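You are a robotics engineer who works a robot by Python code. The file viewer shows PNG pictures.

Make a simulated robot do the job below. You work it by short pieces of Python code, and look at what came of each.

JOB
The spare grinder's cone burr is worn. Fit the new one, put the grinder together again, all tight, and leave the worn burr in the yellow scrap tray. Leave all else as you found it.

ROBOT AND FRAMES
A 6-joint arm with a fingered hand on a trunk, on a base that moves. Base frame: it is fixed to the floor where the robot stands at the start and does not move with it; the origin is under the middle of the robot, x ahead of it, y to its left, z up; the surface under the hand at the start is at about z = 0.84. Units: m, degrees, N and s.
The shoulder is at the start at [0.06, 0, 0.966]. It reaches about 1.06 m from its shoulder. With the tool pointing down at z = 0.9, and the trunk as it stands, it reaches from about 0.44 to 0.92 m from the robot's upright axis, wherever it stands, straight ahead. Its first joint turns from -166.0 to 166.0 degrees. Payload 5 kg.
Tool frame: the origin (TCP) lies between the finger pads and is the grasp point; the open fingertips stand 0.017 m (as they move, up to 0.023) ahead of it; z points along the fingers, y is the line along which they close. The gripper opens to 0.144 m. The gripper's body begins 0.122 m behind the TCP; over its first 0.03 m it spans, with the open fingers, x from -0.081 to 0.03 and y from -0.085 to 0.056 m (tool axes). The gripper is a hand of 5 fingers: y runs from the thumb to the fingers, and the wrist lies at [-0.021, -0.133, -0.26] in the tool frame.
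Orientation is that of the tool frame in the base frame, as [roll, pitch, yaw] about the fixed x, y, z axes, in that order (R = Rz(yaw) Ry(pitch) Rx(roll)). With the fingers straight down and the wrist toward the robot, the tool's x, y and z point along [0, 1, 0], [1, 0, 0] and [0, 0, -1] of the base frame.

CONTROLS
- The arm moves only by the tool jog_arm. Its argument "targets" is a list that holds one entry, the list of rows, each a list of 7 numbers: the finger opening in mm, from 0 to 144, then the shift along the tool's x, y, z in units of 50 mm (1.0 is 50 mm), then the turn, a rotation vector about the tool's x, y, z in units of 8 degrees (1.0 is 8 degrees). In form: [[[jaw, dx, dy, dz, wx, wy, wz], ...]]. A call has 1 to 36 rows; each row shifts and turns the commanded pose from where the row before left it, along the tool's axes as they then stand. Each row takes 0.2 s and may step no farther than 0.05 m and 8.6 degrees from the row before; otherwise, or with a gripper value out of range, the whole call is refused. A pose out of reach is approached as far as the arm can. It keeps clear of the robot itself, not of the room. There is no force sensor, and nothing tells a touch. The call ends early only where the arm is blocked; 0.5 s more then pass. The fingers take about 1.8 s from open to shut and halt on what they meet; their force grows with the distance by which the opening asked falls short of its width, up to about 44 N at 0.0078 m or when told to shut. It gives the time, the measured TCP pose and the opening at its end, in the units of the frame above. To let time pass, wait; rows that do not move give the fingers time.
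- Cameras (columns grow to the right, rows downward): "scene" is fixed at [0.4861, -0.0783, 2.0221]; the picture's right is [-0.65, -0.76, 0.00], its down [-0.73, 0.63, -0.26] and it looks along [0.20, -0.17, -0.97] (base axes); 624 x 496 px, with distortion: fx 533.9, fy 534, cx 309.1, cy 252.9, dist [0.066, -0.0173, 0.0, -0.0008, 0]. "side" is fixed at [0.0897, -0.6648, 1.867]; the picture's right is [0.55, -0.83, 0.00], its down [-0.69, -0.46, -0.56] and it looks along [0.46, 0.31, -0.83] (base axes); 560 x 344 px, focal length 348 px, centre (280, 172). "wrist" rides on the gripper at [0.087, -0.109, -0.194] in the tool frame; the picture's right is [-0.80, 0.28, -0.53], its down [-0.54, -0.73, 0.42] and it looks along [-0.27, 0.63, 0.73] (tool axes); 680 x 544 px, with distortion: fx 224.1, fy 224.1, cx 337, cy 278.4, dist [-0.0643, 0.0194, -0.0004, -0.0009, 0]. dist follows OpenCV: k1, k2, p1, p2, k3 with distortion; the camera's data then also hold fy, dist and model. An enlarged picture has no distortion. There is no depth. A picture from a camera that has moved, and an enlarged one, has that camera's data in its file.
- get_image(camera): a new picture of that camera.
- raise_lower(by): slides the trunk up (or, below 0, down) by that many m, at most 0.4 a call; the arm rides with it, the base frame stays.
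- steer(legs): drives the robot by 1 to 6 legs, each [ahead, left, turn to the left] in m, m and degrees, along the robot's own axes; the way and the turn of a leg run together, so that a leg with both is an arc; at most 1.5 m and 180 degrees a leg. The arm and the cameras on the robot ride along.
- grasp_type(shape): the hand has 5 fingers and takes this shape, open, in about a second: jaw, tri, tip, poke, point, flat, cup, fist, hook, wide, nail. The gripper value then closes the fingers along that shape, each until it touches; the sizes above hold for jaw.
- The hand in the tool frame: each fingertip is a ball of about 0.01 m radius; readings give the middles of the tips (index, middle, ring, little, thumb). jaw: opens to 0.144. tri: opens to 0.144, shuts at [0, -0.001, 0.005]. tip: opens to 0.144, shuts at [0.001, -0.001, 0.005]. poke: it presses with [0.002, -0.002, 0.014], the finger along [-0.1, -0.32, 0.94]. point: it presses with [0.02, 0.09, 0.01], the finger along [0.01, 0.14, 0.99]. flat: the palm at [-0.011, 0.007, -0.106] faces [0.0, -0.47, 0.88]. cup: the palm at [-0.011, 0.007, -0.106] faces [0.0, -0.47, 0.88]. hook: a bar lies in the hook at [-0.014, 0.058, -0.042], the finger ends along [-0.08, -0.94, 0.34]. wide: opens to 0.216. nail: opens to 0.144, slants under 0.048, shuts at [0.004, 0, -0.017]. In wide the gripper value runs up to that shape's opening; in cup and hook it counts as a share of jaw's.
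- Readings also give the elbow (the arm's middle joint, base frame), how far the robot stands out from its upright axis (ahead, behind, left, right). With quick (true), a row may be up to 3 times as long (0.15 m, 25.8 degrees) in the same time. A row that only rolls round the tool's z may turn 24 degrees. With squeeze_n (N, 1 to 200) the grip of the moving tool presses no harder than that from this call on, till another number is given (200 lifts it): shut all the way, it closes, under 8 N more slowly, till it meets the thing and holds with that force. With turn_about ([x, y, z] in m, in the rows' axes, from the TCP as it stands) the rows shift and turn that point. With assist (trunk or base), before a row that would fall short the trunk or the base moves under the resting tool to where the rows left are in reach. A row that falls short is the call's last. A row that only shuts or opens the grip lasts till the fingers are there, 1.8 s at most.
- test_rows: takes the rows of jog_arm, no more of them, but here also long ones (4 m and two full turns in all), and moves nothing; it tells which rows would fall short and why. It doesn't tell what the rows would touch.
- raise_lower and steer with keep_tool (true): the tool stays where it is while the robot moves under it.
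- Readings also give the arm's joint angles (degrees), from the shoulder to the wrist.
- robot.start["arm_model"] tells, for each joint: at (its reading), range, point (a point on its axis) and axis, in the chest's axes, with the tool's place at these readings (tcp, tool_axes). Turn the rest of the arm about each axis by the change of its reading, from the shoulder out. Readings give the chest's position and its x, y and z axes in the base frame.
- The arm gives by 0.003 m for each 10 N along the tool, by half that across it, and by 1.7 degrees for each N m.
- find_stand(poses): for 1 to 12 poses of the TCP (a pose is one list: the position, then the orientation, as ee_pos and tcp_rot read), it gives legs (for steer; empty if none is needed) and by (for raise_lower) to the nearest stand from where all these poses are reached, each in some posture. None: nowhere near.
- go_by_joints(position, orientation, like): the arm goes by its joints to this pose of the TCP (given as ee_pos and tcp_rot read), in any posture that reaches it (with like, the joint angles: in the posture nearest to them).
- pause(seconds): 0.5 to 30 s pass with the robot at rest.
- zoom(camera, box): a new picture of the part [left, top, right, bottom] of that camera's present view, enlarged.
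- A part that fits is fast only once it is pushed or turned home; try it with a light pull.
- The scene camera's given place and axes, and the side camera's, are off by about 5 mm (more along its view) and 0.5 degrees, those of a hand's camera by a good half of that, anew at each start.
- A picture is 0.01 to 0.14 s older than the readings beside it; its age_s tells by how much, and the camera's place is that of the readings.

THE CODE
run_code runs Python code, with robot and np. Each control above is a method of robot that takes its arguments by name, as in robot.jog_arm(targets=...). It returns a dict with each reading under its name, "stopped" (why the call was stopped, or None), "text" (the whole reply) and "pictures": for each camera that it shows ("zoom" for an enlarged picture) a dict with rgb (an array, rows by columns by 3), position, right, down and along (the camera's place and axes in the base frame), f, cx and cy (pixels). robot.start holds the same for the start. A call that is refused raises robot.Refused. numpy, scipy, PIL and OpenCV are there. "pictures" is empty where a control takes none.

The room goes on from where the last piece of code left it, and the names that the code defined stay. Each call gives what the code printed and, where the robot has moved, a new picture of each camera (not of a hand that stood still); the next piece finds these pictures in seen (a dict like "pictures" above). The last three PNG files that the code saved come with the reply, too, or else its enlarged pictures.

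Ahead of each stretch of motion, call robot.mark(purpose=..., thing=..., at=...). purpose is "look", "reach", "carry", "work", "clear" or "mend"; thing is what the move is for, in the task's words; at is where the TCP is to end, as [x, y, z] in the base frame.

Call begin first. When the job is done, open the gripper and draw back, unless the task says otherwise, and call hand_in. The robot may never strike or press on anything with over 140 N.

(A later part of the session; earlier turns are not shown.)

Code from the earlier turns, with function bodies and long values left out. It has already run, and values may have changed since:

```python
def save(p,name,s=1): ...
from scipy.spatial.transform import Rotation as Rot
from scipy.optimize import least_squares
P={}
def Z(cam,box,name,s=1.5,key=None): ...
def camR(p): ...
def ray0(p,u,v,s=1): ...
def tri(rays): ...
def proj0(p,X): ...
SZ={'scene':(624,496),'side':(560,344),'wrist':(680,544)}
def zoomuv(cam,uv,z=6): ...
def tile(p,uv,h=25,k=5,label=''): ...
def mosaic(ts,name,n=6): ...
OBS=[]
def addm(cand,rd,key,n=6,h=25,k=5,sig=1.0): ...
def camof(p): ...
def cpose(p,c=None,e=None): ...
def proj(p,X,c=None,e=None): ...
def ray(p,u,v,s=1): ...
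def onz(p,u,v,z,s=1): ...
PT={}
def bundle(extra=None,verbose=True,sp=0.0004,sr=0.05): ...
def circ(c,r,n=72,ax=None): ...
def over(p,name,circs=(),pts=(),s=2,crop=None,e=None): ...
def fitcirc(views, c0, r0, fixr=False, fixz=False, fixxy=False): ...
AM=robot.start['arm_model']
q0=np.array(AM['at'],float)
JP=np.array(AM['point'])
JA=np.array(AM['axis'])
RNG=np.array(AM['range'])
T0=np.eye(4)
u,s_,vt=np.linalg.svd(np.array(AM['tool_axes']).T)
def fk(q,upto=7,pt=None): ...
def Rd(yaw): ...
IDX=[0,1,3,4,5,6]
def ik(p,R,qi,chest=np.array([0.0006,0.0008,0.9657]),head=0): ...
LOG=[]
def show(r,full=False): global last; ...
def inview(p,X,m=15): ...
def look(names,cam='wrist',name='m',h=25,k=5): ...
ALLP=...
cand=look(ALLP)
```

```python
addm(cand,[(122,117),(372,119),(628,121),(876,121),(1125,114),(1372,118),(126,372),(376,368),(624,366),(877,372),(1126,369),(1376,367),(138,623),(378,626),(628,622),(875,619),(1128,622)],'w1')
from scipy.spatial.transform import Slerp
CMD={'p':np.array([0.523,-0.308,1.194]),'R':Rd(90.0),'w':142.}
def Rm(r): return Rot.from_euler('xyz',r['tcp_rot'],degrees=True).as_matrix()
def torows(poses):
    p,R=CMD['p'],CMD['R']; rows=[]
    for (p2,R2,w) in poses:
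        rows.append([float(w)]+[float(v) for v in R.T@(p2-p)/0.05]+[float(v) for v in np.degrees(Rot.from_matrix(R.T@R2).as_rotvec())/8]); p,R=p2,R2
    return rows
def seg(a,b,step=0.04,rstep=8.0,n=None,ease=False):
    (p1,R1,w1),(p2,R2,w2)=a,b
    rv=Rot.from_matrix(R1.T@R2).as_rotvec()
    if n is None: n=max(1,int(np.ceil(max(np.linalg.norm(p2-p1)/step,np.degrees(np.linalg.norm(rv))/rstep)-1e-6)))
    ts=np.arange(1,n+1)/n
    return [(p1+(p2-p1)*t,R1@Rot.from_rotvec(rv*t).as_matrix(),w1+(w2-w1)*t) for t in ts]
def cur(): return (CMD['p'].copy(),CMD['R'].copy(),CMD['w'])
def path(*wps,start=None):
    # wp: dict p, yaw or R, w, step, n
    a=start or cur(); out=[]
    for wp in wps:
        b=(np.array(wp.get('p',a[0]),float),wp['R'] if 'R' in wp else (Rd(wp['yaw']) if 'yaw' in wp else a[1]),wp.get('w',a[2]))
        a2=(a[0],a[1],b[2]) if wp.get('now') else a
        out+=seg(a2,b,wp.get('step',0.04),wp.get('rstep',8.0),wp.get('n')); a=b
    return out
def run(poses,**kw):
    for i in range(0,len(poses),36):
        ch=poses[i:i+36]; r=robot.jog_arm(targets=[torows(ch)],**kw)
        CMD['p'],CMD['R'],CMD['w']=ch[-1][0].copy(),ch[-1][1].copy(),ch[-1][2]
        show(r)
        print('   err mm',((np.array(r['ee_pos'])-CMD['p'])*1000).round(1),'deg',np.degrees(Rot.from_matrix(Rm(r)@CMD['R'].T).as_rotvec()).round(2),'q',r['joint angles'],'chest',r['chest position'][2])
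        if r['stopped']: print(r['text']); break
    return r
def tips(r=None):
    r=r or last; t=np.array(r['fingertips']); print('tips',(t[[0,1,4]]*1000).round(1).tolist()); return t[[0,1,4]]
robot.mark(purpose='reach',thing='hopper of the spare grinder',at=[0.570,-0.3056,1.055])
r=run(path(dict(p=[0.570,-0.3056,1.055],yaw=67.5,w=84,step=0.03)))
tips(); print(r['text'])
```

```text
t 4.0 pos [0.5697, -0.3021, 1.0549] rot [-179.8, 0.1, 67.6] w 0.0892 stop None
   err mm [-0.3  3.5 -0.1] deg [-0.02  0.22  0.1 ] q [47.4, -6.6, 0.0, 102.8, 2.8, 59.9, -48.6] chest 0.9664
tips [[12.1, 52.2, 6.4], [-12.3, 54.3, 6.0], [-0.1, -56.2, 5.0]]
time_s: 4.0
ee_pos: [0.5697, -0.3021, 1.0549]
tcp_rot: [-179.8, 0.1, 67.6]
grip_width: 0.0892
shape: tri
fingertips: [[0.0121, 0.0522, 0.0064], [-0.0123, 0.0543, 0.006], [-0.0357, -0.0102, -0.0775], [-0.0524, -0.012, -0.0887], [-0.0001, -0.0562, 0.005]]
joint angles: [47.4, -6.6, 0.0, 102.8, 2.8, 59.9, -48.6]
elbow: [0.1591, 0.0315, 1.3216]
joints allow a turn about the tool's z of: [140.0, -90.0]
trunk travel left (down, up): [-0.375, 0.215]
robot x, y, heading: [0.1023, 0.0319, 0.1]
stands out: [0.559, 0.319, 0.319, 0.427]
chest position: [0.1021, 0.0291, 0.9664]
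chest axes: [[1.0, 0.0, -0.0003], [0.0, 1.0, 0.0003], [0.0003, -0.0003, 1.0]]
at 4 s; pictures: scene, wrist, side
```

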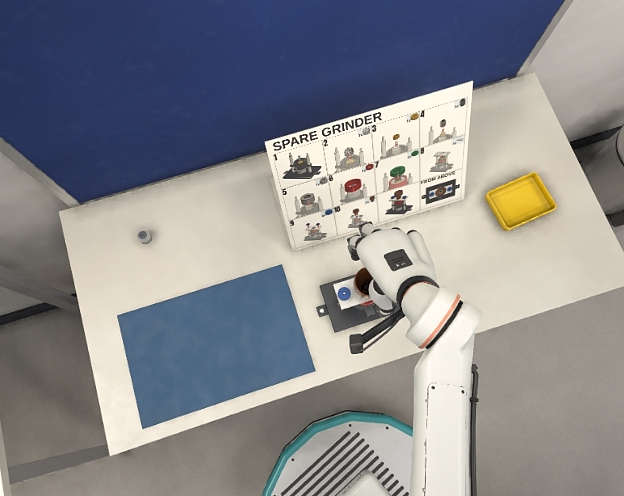

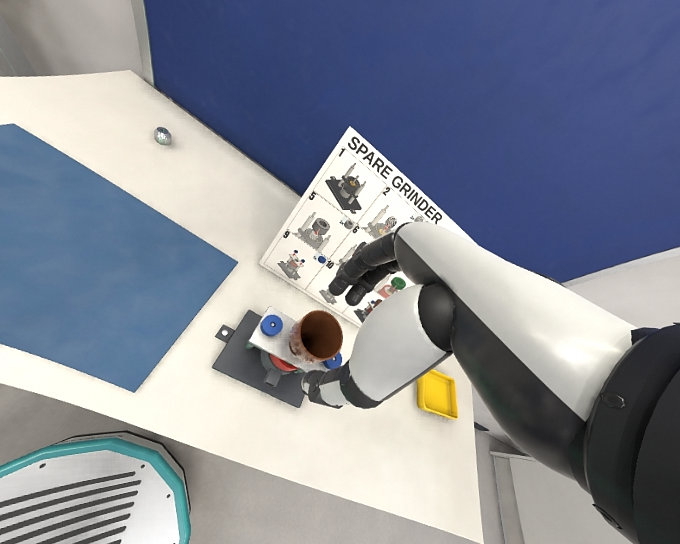

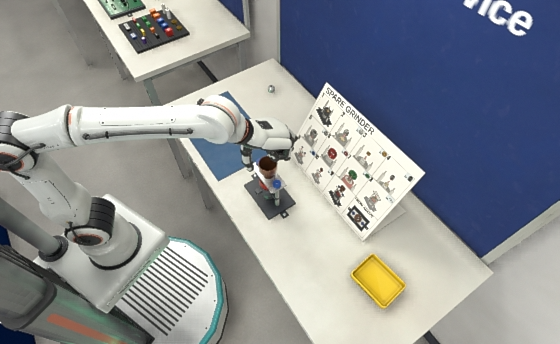

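```python
cand=look(ALLP)
full=robot.get_image(camera='wrist'); print(full['text']); p=full['pictures']['wrist']; print(p['position'],camR(p))
def fkb(r):
    a,b=fk(np.array(r['joint angles'])); C=np.array(r['chest axes']).T; return C@a+r['chest position'],C@b
for r_ in [robot.start]+LOG: print(np.array(r_['ee_pos'])-fkb(r_)[0], np.degrees(Rot.from_matrix(Rm(r_)@fkb(r_)[1].T).as_rotvec()))
for r_,p_ in [(robot.start,P['wrist0']),(last,p)]: print(Rm(r_).T@(p_['position']-r_['ee_pos']), (Rm(r_).T@camR(p_)).T)
```

```text
taken
[ 0.5022 -0.1804  1.2493] [[-0.0376 -0.8799  0.4736]
 [-0.8458 -0.2244 -0.4841]
 [ 0.5322 -0.4188 -0.7358]]
[-0.0004 -0.0033 -0.0013] [-0.0873  0.0252  0.0935]
[ 0.0008 -0.0007 -0.0013] [ 0.1435 -0.0088  0.1112]
[ 0.0009 -0.0009 -0.0004] [-0.0953 -0.0568  0.0968]
[-0.0002  0.0012 -0.0015] [-0.0898  0.0058  0.0554]
[ 0.0882 -0.1093 -0.1943] [[-0.7966  0.2841 -0.5336]
 [-0.5422 -0.7261  0.4229]
 [-0.2673  0.6262  0.7324]]
[ 0.0865 -0.1095 -0.1942] [[-0.7972  0.2857 -0.5318]
 [-0.5421 -0.7265  0.4223]
 [-0.2658  0.6249  0.7341]]
at 4 s; pictures: m.png
```

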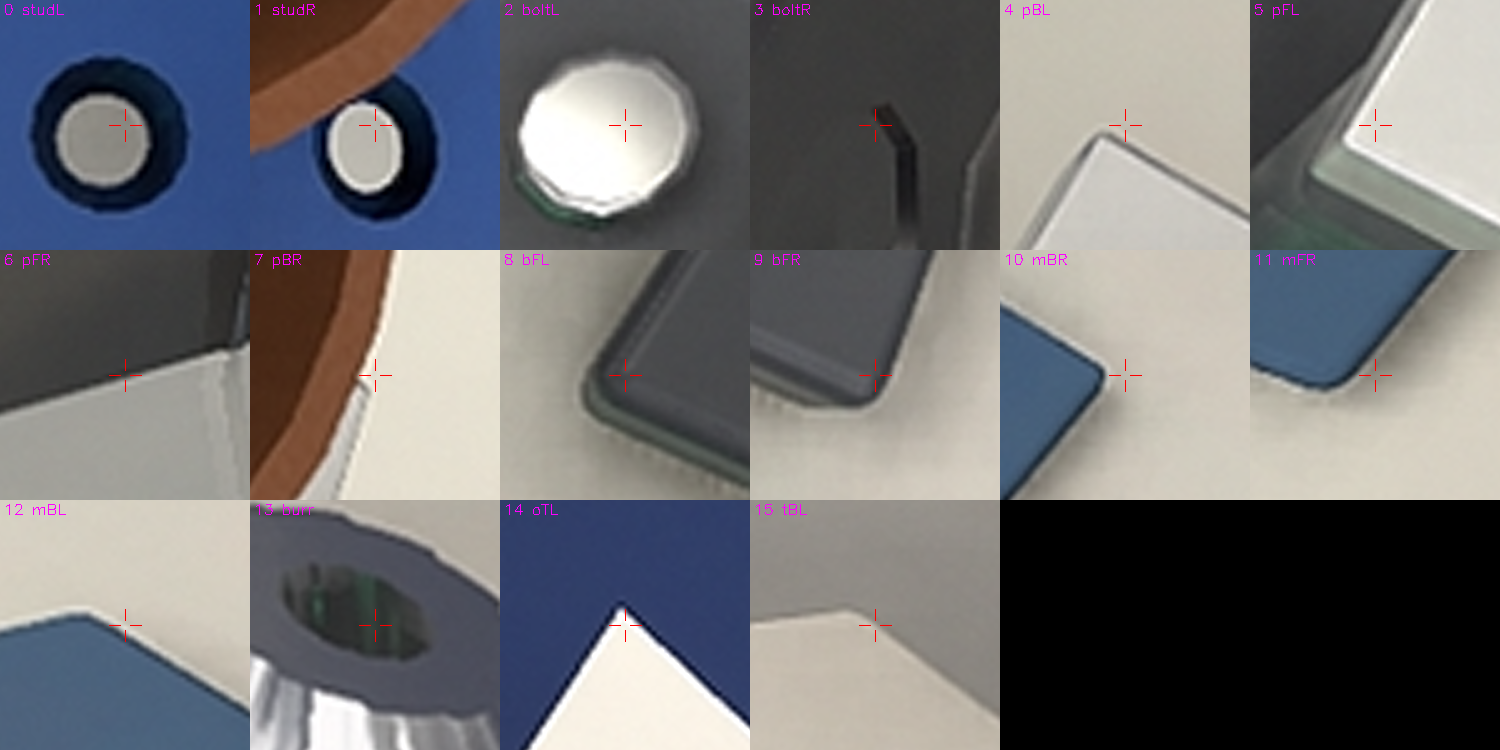

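```python
addm(cand,[(103,140),(364,148),(606,133),None,(1101,129),(1341,143),None,None,(594,391),(870,403),(1110,373),(1330,394),(85,612),(356,612),(621,603),(850,609)],'w2')
bundle(sp=0.0007,sr=0.07)
for k in ['w0','w1','w2']:
    p=[o[2] for o in OBS if o[5]==k and o[1]=='wrist'][0]; r_={'w0':robot.start,'w1':LOG[1],'w2':LOG[2]}[k]
    print(k,p['position'],Rm(r_).T@(p['position']-r_['ee_pos']))
```

```text
rms 0.32230779218682054 []
scene [ 1.0859  1.7461 -0.0089] [-0.114  -0.0174 -0.2169] sd [2.3962 2.4667 4.2152]
side [ 1.174  -0.8954  2.7296] [ 0.1602 -0.0733 -0.0353] sd [2.4155 2.3439 3.9718]
wrist [-0.8131 -2.0347  0.875 ] [ 0.0181 -0.068   0.064 ] sd [1.9731 1.8231 2.8147]
w0 [0.149  0.4561 0.0768] [-0.021  -0.0251 -0.0204]
w1 [-0.4468 -0.1266  0.2074] [0.0199 0.0002 0.0032]
w2 [ 0.2956 -0.3119 -0.2713] [0.0181 0.0197 0.0163]
bBR [ 0.5903 -0.3972  0.8467] [2.2 1.9 3.6]
bFL [ 0.5504 -0.2097  0.8466] [2.2 2.  3.6]
bFR [ 0.4903 -0.3559  0.8467] [2.1 1.9 3.6]
boltL [ 0.6055 -0.2186  0.8449] [2.2 2.  3.7]
boltR [ 0.5352 -0.3883  0.8449] [2.1 1.9 3.7]
burr [ 0.9952 -0.0204  0.8618] [3.4 2.9 3.8]
mBL [0.8902 0.1309 0.8403] [3.2 3.2 3.7]
mBR [ 0.7455 -0.2191  0.8404] [2.5 2.1 3.7]
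mFL [0.66   0.2262 0.8404] [2.9 3.3 3.7]
mFR [ 0.5153 -0.124   0.8403] [2.2 2.2 3.7]
oTL [ 0.8898 -0.3129  1.103 ] [2.5 2.1 3.2]
oTR [ 0.7285 -0.7002  1.103 ] [2.3 2.3 3.2]
pBL [ 0.6189 -0.2566  0.9622] [2.1 1.9 3.3]
pBR [ 0.5715 -0.3706  0.9623] [2.  1.8 3.3]
pFL [ 0.5695 -0.2363  0.9622] [2.1 1.9 3.3]
pFR [ 0.5224 -0.3501  0.9623] [2.  1.8 3.3]
studL [ 0.589  -0.2591  0.9765] [2.  1.9 3.3]
studR [ 0.5523 -0.3478  0.9765] [2.  1.8 3.3]
tBL [1.1764 0.0933 0.837 ] [4.3 3.5 3.9]
tBR [ 0.7191 -1.0123  0.837 ] [3.1 3.6 3.9]
tFL [0.6613 0.3071 0.837 ] [3.  3.7 3.9]
w0 [ 0.3107 -0.2498  1.387 ] [ 0.0882 -0.1093 -0.1943]
w1 [ 0.4133 -0.2188  1.3868] [ 0.0892 -0.1097 -0.1928]
w2 [ 0.5022 -0.1804  1.2493] [ 0.0865 -0.1095 -0.1942]
at 4 s; pictures: none, as the robot has not moved
```

```python
MS=[]
def wpic(r=None):
    if r is not None and 'wrist' in r.get('pictures',{}): return r['pictures']['wrist']
    return robot.get_image(camera='wrist')['pictures']['wrist']
for k,r_ in {'w0':robot.start,'w1':LOG[1],'w2':LOG[2]}.items():
    p=[o[2] for o in OBS if o[5]==k and o[1]=='wrist'][0]; MS.append((Rm(r_).T@(p['position']-r_['ee_pos']),Rm(r_).T@camR(p)))
MP=np.array([0.0874,-0.1094,-0.194]); MR=Rot.from_matrix([m[1] for m in MS]).mean().as_matrix()
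def tool(p):
    R=camR(p)@MR.T; return np.array(p['position'])-R@MP,R
print(last['pictures'].keys(),tool(wpic(last)))
def run(poses,**kw):
    global WP
    for i in range(0,len(poses),36):
        ch=poses[i:i+36]; r=robot.jog_arm(targets=[torows(ch)],**kw)
        CMD['p'],CMD['R'],CMD['w']=ch[-1][0].copy(),ch[-1][1].copy(),ch[-1][2]
        show(r); WP=wpic(r); tp,tR=tool(WP); MS.append((Rm(r).T@(WP['position']-r['ee_pos']),Rm(r).T@camR(WP)))
        LOG[-1].update(tp=tp,tR=tR,cp=CMD['p'].copy(),cR=CMD['R'].copy())
        print('   ee err',((np.array(r['ee_pos'])-CMD['p'])*1000).round(1),'cam err',((tp-CMD['p'])*1000).round(1),'deg',np.degrees(Rot.from_matrix(tR@CMD['R'].T).as_rotvec()).round(2),'q',r['joint angles'],'chest',r['chest position'][2])
        if r['stopped']: print(r['text']); break
    tips(r); return r
CMD['p']=CMD['p']+[0,0.002,0]
G=(PT['studL']+PT['studR'])/2; print(G)
robot.mark(purpose='reach',thing='hopper of the spare grinder',at=[G[0],G[1],1.018])
r=run(path(dict(p=[G[0],G[1],1.018],w=72,step=0.015)))
r=run(path(dict(w=0,n=1)),squeeze_n=15)
```

```text
dict_keys([]) (array([ 0.5692, -0.3026,  1.0548]), array([[ 0.3807,  0.9247, -0.0046],
       [ 0.9247, -0.3807,  0.0014],
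       [-0.0005, -0.0048, -1.    ]]))
[ 0.5706 -0.3034  0.9765]
t 5.2 pos [0.5699, -0.3044, 1.0184] rot [-179.9, 0.1, 67.5] w 0.0712 stop None
   ee err [-0.7 -1.   0.4] cam err [-0.9 -0.3 -0.9] deg [0.05 0.02 0.06] q [47.6, -6.2, 0.0, 107.7, 6.3, 53.9, -49.4] chest 0.9664
tips [[11.8, 45.8, 4.3], [-12.4, 46.2, 5.1], [-0.8, -46.1, 3.7]]
t 6.9 pos [0.5699, -0.3044, 1.0183] rot [-179.9, 0.2, 67.5] w 0.0508 stop None
   ee err [-0.7 -1.   0.3] cam err [-0.9 -0.4 -1. ] deg [0.04 0.04 0.06] q [47.5, -6.2, 0.0, 107.7, 6.3, 53.9, -49.4] chest 0.9663
tips [[12.9, 36.0, 6.0], [-12.1, 34.7, 5.3], [-0.3, -34.8, 4.9]]
at 7 s; pictures: scene, wrist, side
```

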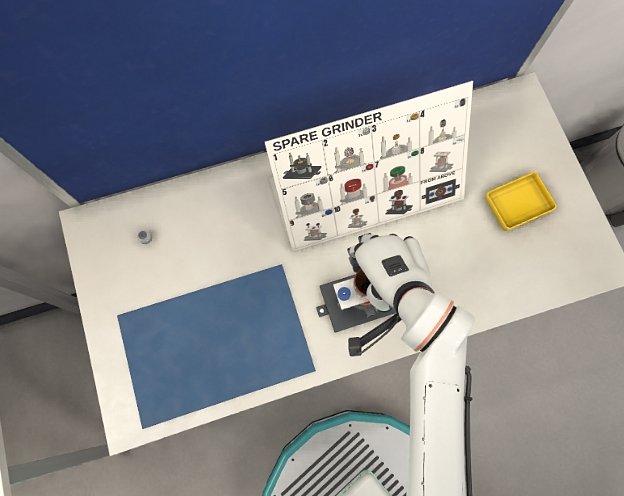

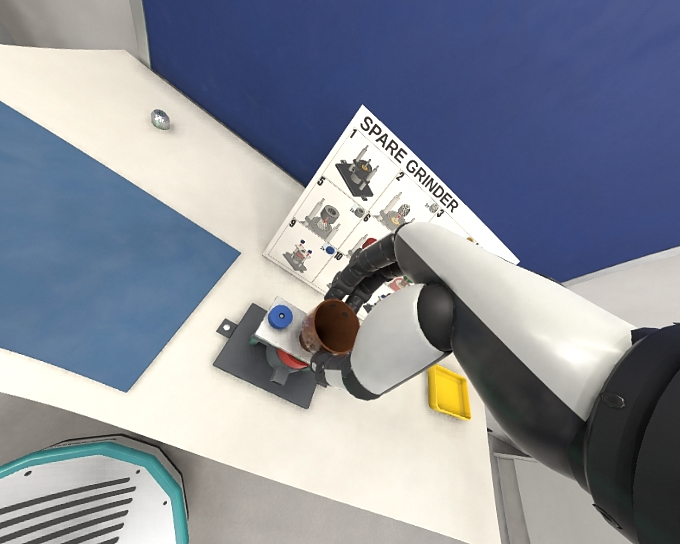

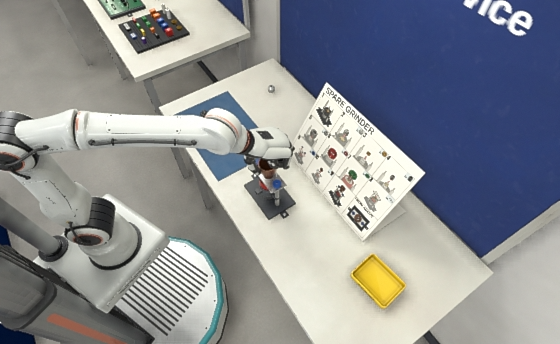

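```python
def tipsW(r=None,p=None):
    r=r or last; tp,tR=tool(p or WP); return np.array(r['fingertips'])[[0,1,4]]@tR.T+tp
def sph(p,X,r=0.01):
    o,R=cpose(p); d=X-o; d/=np.linalg.norm(d); a=np.cross(d,[0.3,0.2,1]); a/=np.linalg.norm(a); return (X,r,np.array([a,np.cross(d,a),d]).T)
WB=[262,280,382,400]
p=Z('wrist',[255,280,375,390],None,key='hop_grip'); over(p,'a',[sph(p,X) for X in tipsW()]+[([G[0],G[1],1.0237],.02885)])
p=Z('side',[222,135,315,200],None,key='x'); over(p,'b',[sph(p,X) for X in tipsW()]+[([G[0],G[1],1.0237],.02885)])
p=Z('scene',[320,235,424,320],None,key='x'); over(p,'c',[sph(p,X) for X in tipsW()]+[([G[0],G[1],1.0237],.02885)])
```

```text
at 7 s; pictures: a.png, b.png, c.png
```

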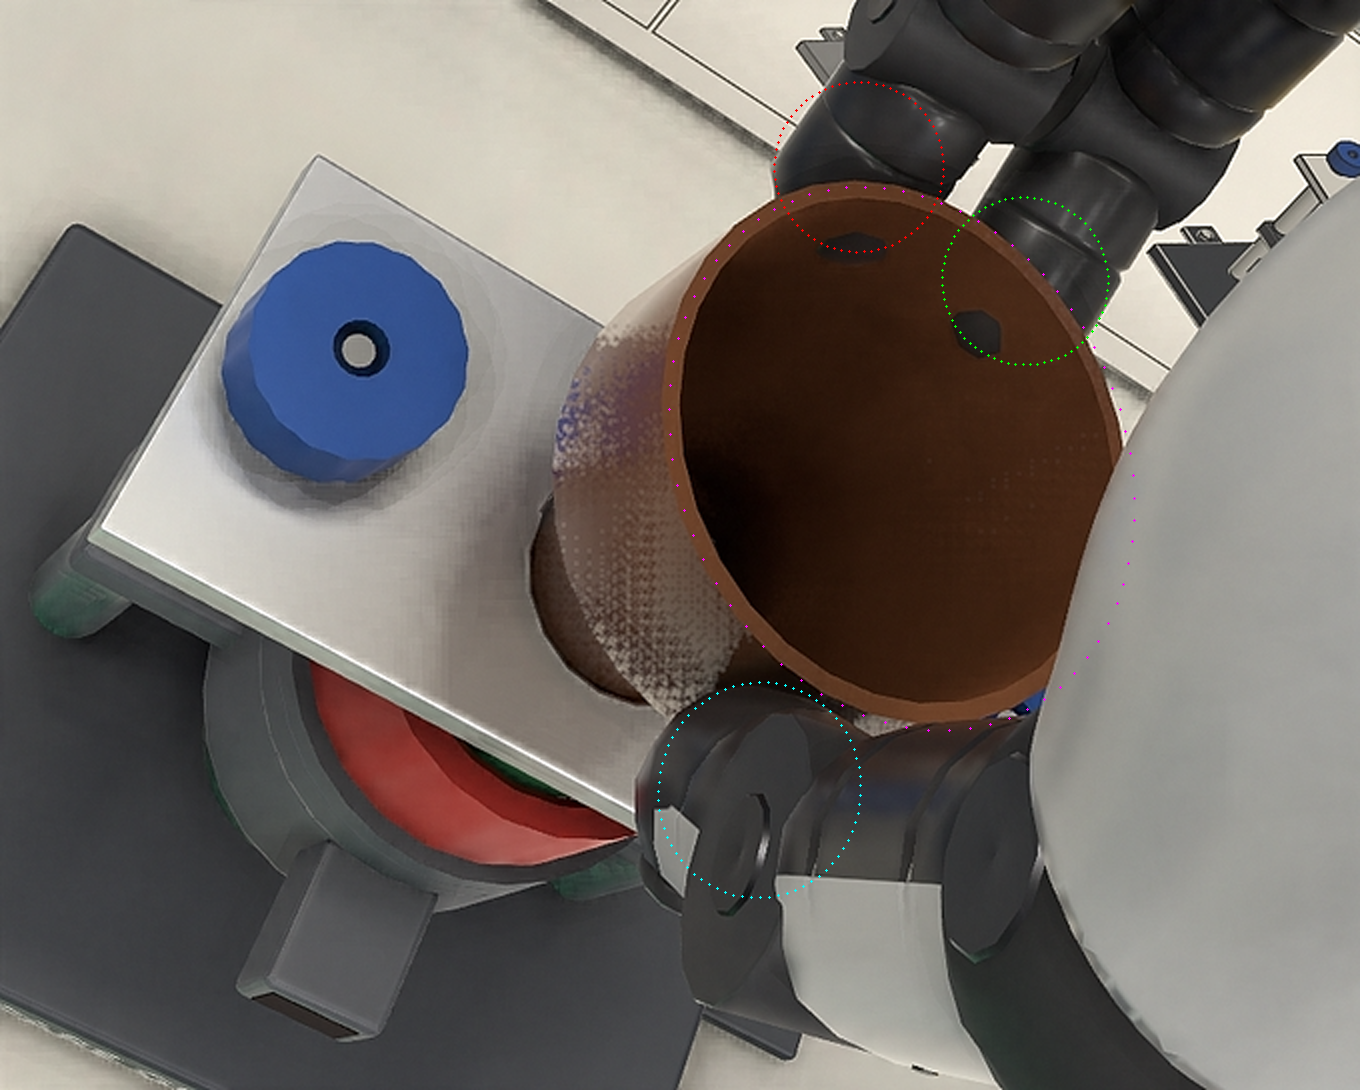

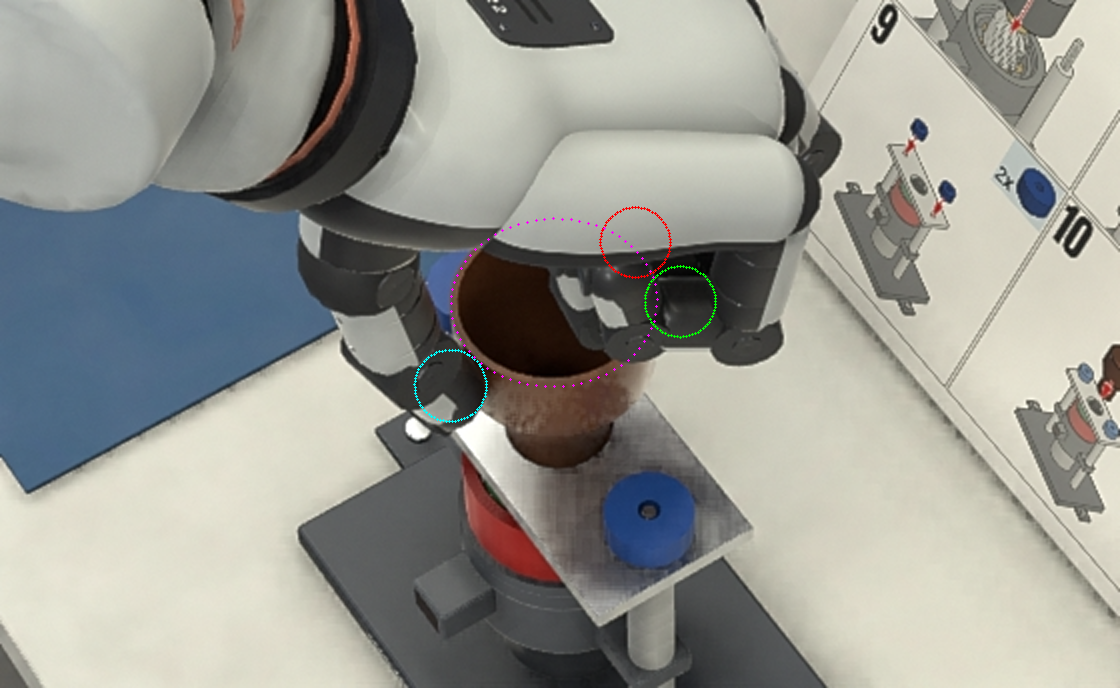

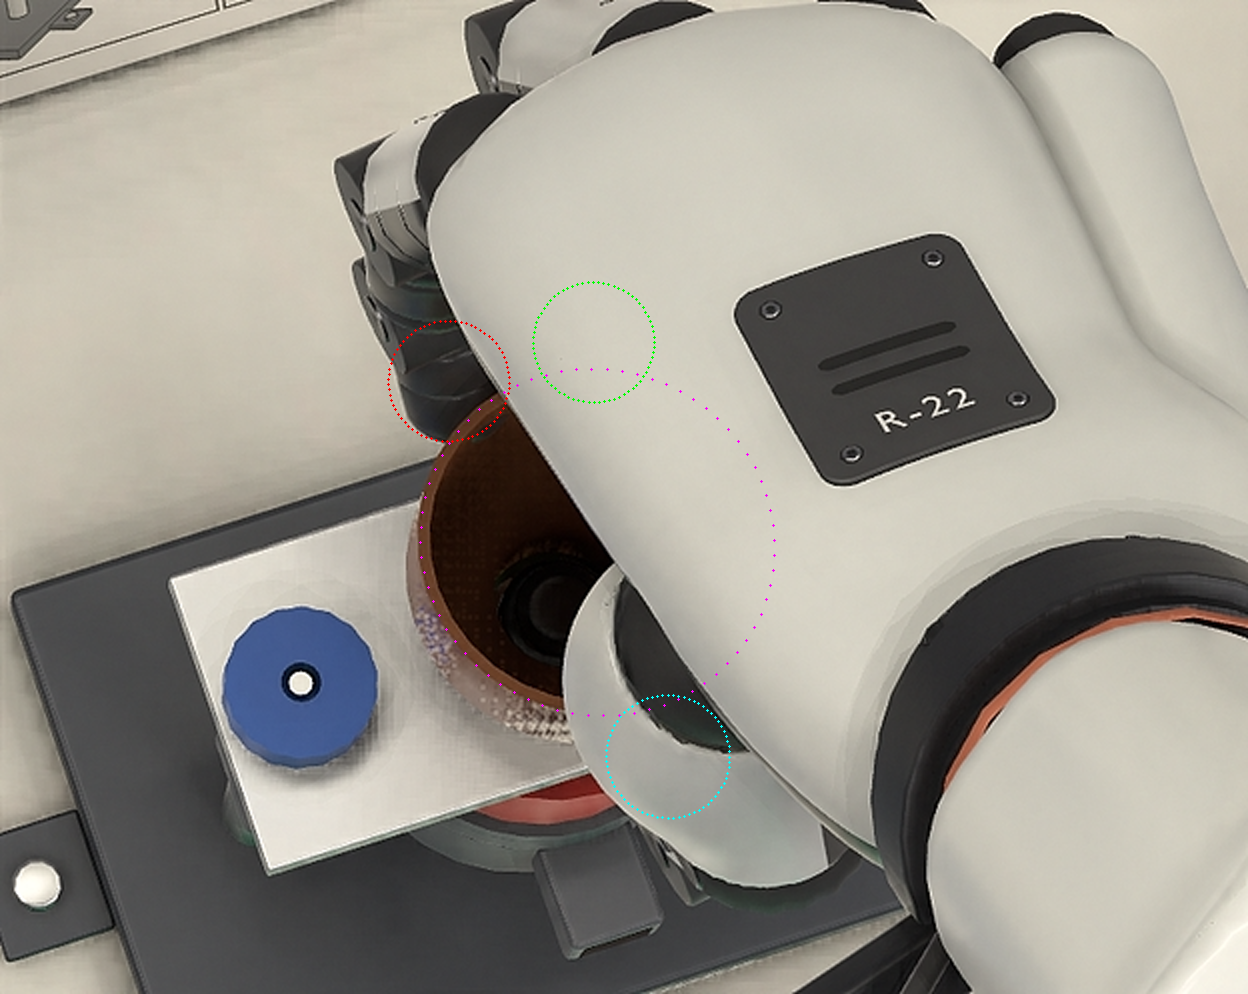

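```python
REC={}
REC['hopper']={'grip':cur(),'tool':tool(WP),'pic':P['hop_grip']}
robot.mark(purpose='work',thing='hopper (lift it out of the plate)',at=[G[0],G[1],1.03])
r=run(path(dict(p=[G[0],G[1],1.030],step=0.004)))
p=Z('wrist',[255,280,375,390],None,key='x'); over(p,'a',[([G[0],G[1],1.0357],.02885)],s=1.5)
p=Z('side',[222,135,315,200],'b',2)
```

```text
t 8.0 pos [0.57, -0.303, 1.0303] rot [-179.9, 0.2, 67.5] w 0.0504 stop None
   ee err [-0.6  0.4  0.3] cam err [-1.1 -0.5 -0.6] deg [-0.18  0.01  0.03] q [47.4, -6.5, 0.0, 106.2, 5.1, 55.8, -49.0] chest 0.9664
tips [[13.0, 35.0, 5.5], [-12.1, 34.7, 5.3], [-0.3, -34.8, 4.9]]
at 8 s; pictures: scene, wrist, side, a.png, b.png
```

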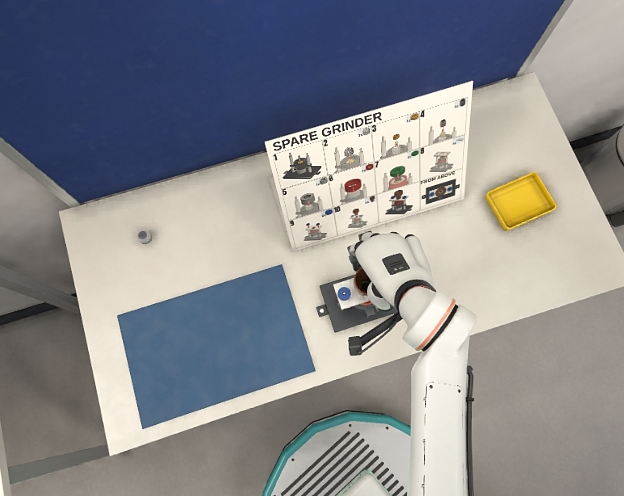

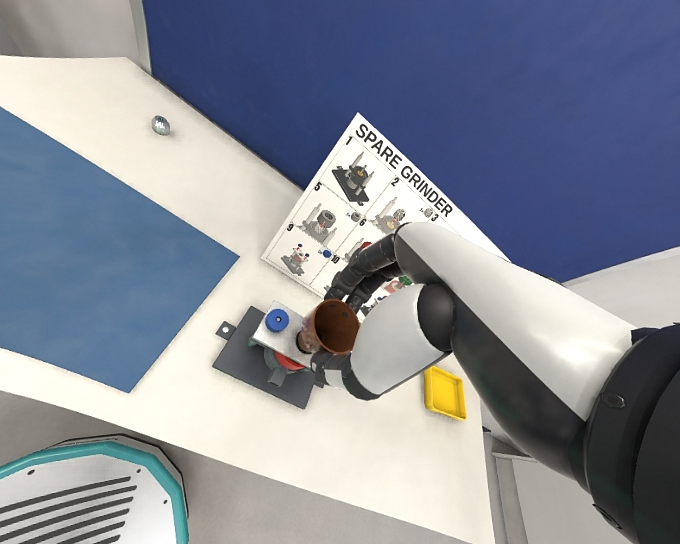

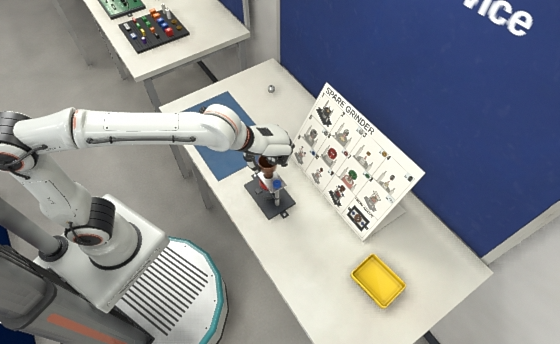

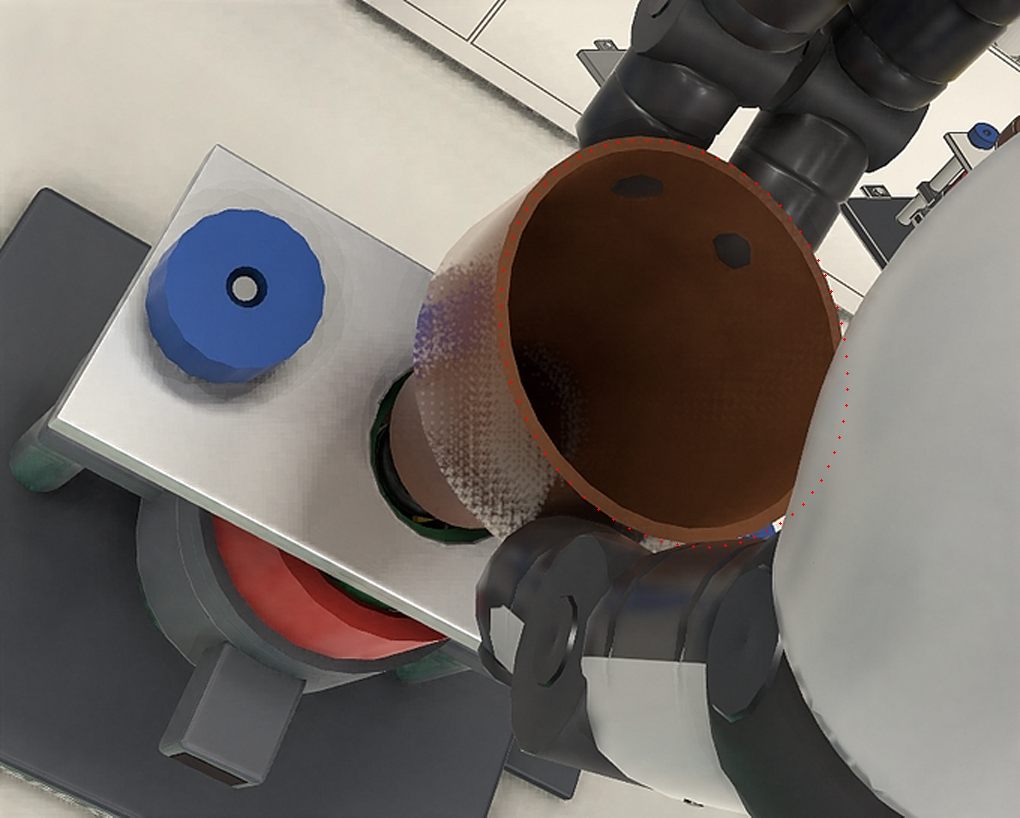

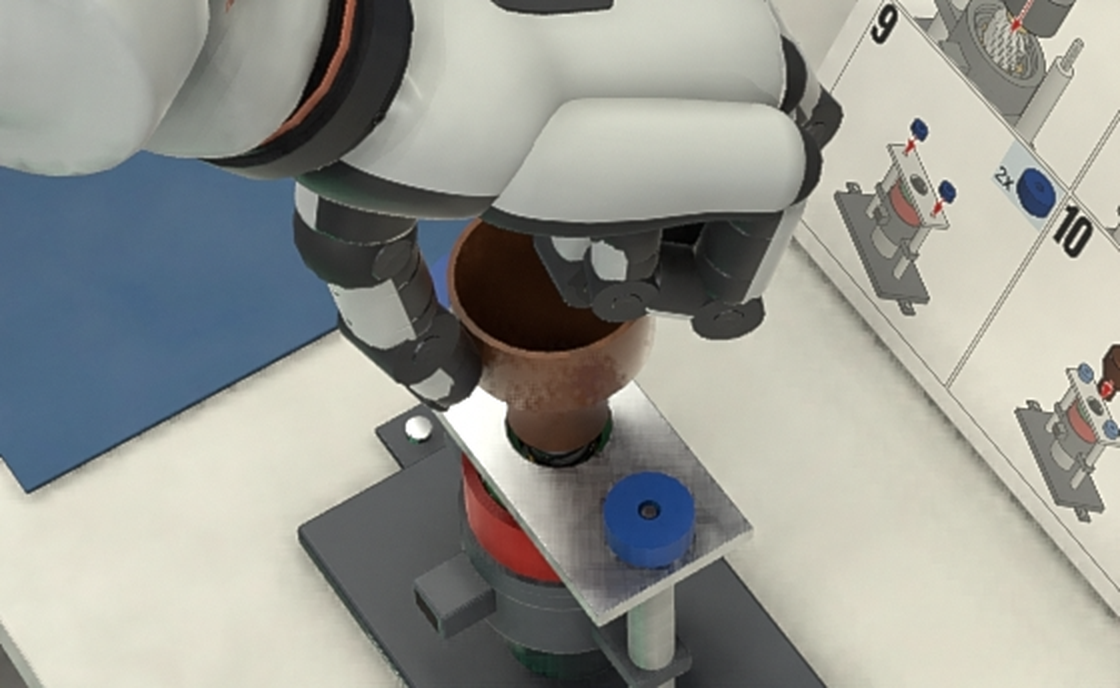

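```python
p=Z('wrist',[255,280,375,390],None,key='x')
print('neck',fitcirc([(p,[(395,405),(391,450),(408,490),(440,517),(475,528)],1.5)],[G[0]+.0005,G[1],.97],.015,fixxy=True))
print('hole',fitcirc([(p,[(410,371),(380,405),(370,450),(385,498),(430,536),(480,543)],1.5)],[G[0],G[1],.9622],.015,fixz=True))
print('rim',fitcirc([(p,[(640,137),(498,290),(530,440),(690,541),(800,240),(545,178)],1.5)],[G[0],G[1],1.035],.02885,fixr=True))
a=np.arctan2(*(PT['studL']-PT['studR'])[[1,0]]); print(np.degrees(a), np.degrees(np.arctan2(*(PT['mFL']-PT['mFR'])[[1,0]])))
Nv=np.array([np.cos(np.radians(-22.5)),np.sin(np.radians(-22.5)),0]); Lv=np.array([-Nv[1],Nv[0],0])
def NL(n,l,z=0): return n*Nv+l*Lv+[0,0,z]
def nl(X): return np.array([np.array(X)@Nv,np.array(X)@Lv,X[2]])
for k in ['mFR','mBL','burr','oTL']: print(k,nl(PT[k]))
print(nl(G))
def spline(*wps,step=0.04,r=0.04,v0=0.012,v1=0.010,acc=0.012,rstep=8.0,start=None):
    # polyline with rounded corners, eased speed; wps: (p, R or yaw or None, w or None)
    a=start or cur(); K=[a]
    for wp in wps:
        wp=list(wp)+[None]*(3-len(wp)); R=K[-1][1] if wp[1] is None else (Rd(wp[1]) if np.isscalar(wp[1]) else wp[1])
        K.append((np.array(wp[0],float),R,K[-1][2] if wp[2] is None else wp[2]))
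    pts=np.array([k[0] for k in K]); L=np.linalg.norm(np.diff(pts,axis=0),axis=1)+1e-9
    def at(u):
        i=min(int(u),len(K)-2); return pts[i]+(pts[i+1]-pts[i])*(u-i)
    us=np.linspace(0,len(K)-1,400*(len(K)-1)+1); X=np.array([at(u) for u in us])
    for i in range(1,len(K)-1):
        ra=min(r/L[i-1],.5); rb=min(r/L[i],.5); m=(us>=i-ra)&(us<=i+rb); u=us[m]
        t=np.where(u<i,.5*(u-i+ra)/ra,.5+.5*(u-i)/rb)[:,None]; X[m]=(1-t)**2*at(i-ra)+2*t*(1-t)*pts[i]+t**2*at(i+rb)
    Rs=Slerp(np.arange(len(K)),Rot.from_matrix([k[1] for k in K]))(us); W=np.interp(us,np.arange(len(K)),[k[2] for k in K])
    ds=np.linalg.norm(np.diff(X,axis=0),axis=1); da=np.degrees((Rs[:-1].inv()*Rs[1:]).magnitude()); s=np.r_[0,np.cumsum(ds)]
    v=np.minimum(step,np.minimum(np.sqrt(v0**2+2*acc*s),np.sqrt(v1**2+2*acc*(s[-1]-s))))
    T=np.r_[0,np.cumsum(np.maximum(ds/v[1:],da/rstep)+1e-9)]; n=int(np.ceil(T[-1])); idx=[min(np.searchsorted(T,T[-1]*(j+1)/n),len(T)-1) for j in range(n)]; idx[-1]=len(T)-1
    return [(X[i],Rs[i].as_matrix(),W[i]) for i in idx]
SLOT={'hopper':NL(0.725,0.42),'plate':NL(0.585,0.385),'nutL':NL(0.585,0.275),'nutR':NL(0.585,0.22),'feed':NL(0.585,0.165),'spacer':NL(0.585,0.112),'green':NL(0.71,0.305),'red':NL(0.71,0.215),'ring':NL(0.71,0.128)}
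def up(X,z): return np.array([X[0],X[1],z])
S=SLOT['hopper']
robot.mark(purpose='carry',thing='hopper (to the mat)',at=list(up(S,0.900)))
r=run(spline((up(G,1.085),),(up(S,1.02),),(up(S,0.910),)))
p=Z('wrist',[255,280,375,390],'a',1.5)
f_=robot.get_image(camera='side')['pictures']['side']; P['hs']=zoomuv('side',proj(f_,up(S,0.87))); save(P['hs'],'b.png',2)
f_=robot.get_image(camera='scene')['pictures']['scene']; P['hc']=zoomuv('scene',proj(f_,up(S,0.87))); save(P['hc'],'c.png',1.5)
```

```text
neck (array([ 0.5711, -0.3034,  0.9688]), np.float64(0.015181732754985189), np.float64(0.3093768420704447))
hole (array([ 0.5701, -0.3037,  0.9622]), np.float64(0.015833591400695013), np.float64(0.38205680180340706))
rim (array([ 0.5715, -0.3037,  1.0338]), 0.02885, np.float64(0.47893998141538413))
67.53081092706624 67.53758793147688
mFR [0.5235 0.0827 0.8403]
mBL [0.7724 0.4616 0.8403]
burr [0.9273 0.362  0.8618]
oTL [0.9418 0.0514 1.103 ]
[ 0.6433 -0.062   0.9765]
t 12.7 pos [0.8315, 0.1102, 0.9104] rot [-179.9, 0.2, 67.5] w 0.0493 stop None
   ee err [ 1.  -0.4  0.4] cam err [-0.2  0.6 -0.1] deg [-0.15  0.04  0.03] q [-11.7, 18.9, 0.0, 92.8, -43.6, 47.4, 40.7] chest 0.9674
tips [[13.0, 35.0, 5.5], [-12.1, 34.7, 5.3], [1.4, -36.0, 3.5]]
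at 13 s; pictures: scene, wrist, side, a.png, b.png, c.png
```

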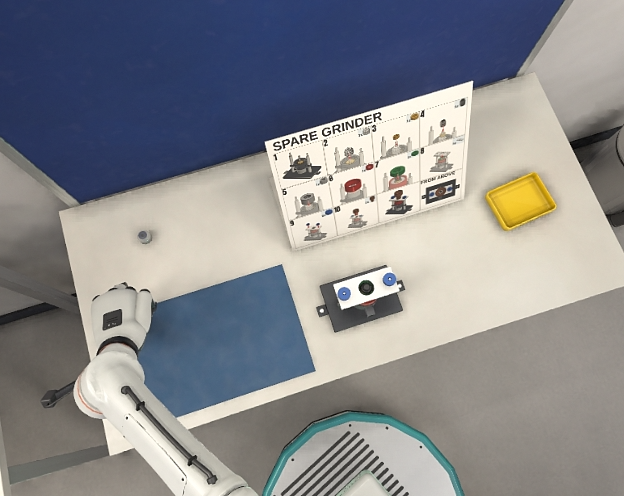

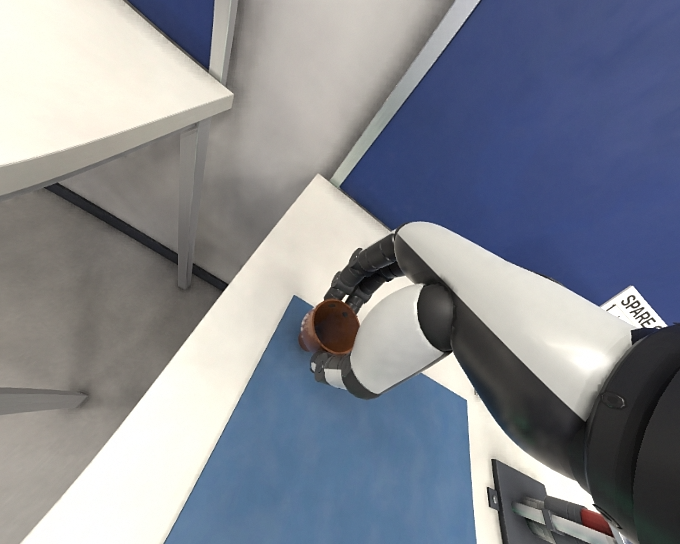

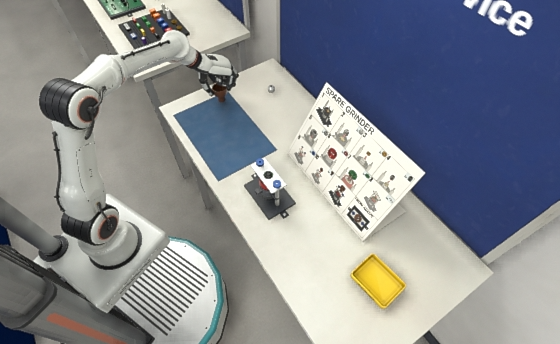

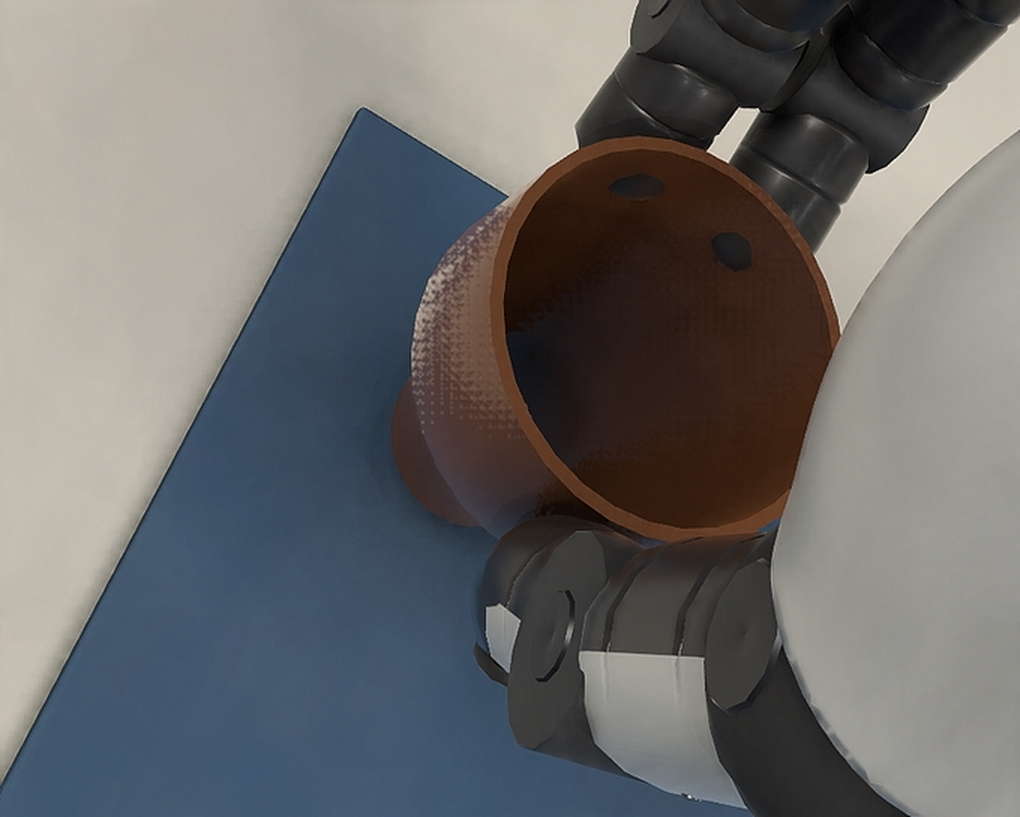

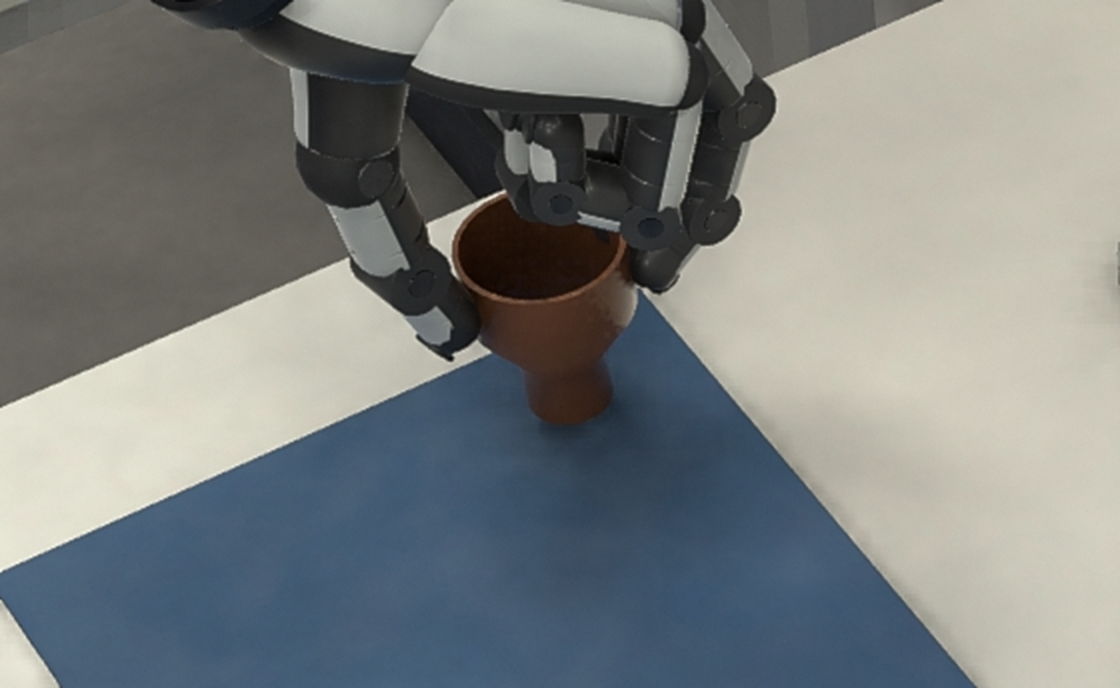

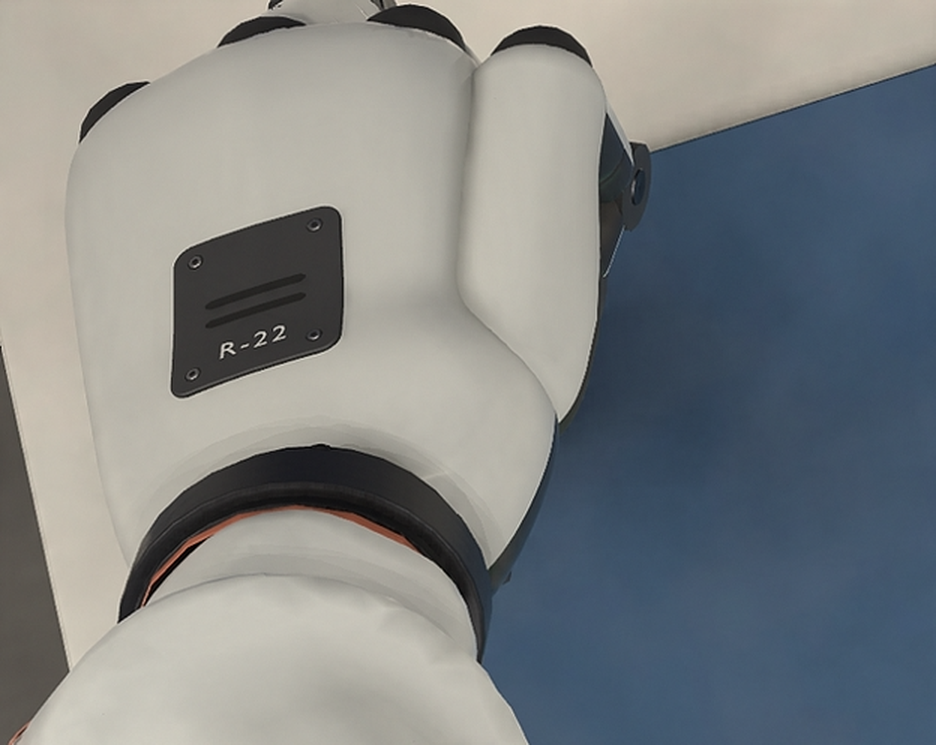

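```python
cand=look(['mBL','mBR','tBL','boltL','oTL','bFL'])
p=Z('scene',[310,250,414,340],'b',2,key='s1')
p=Z('side',[222,155,315,222],'c',2,key='d1')
```

```text
at 13 s; pictures: m.png, b.png, c.png
```

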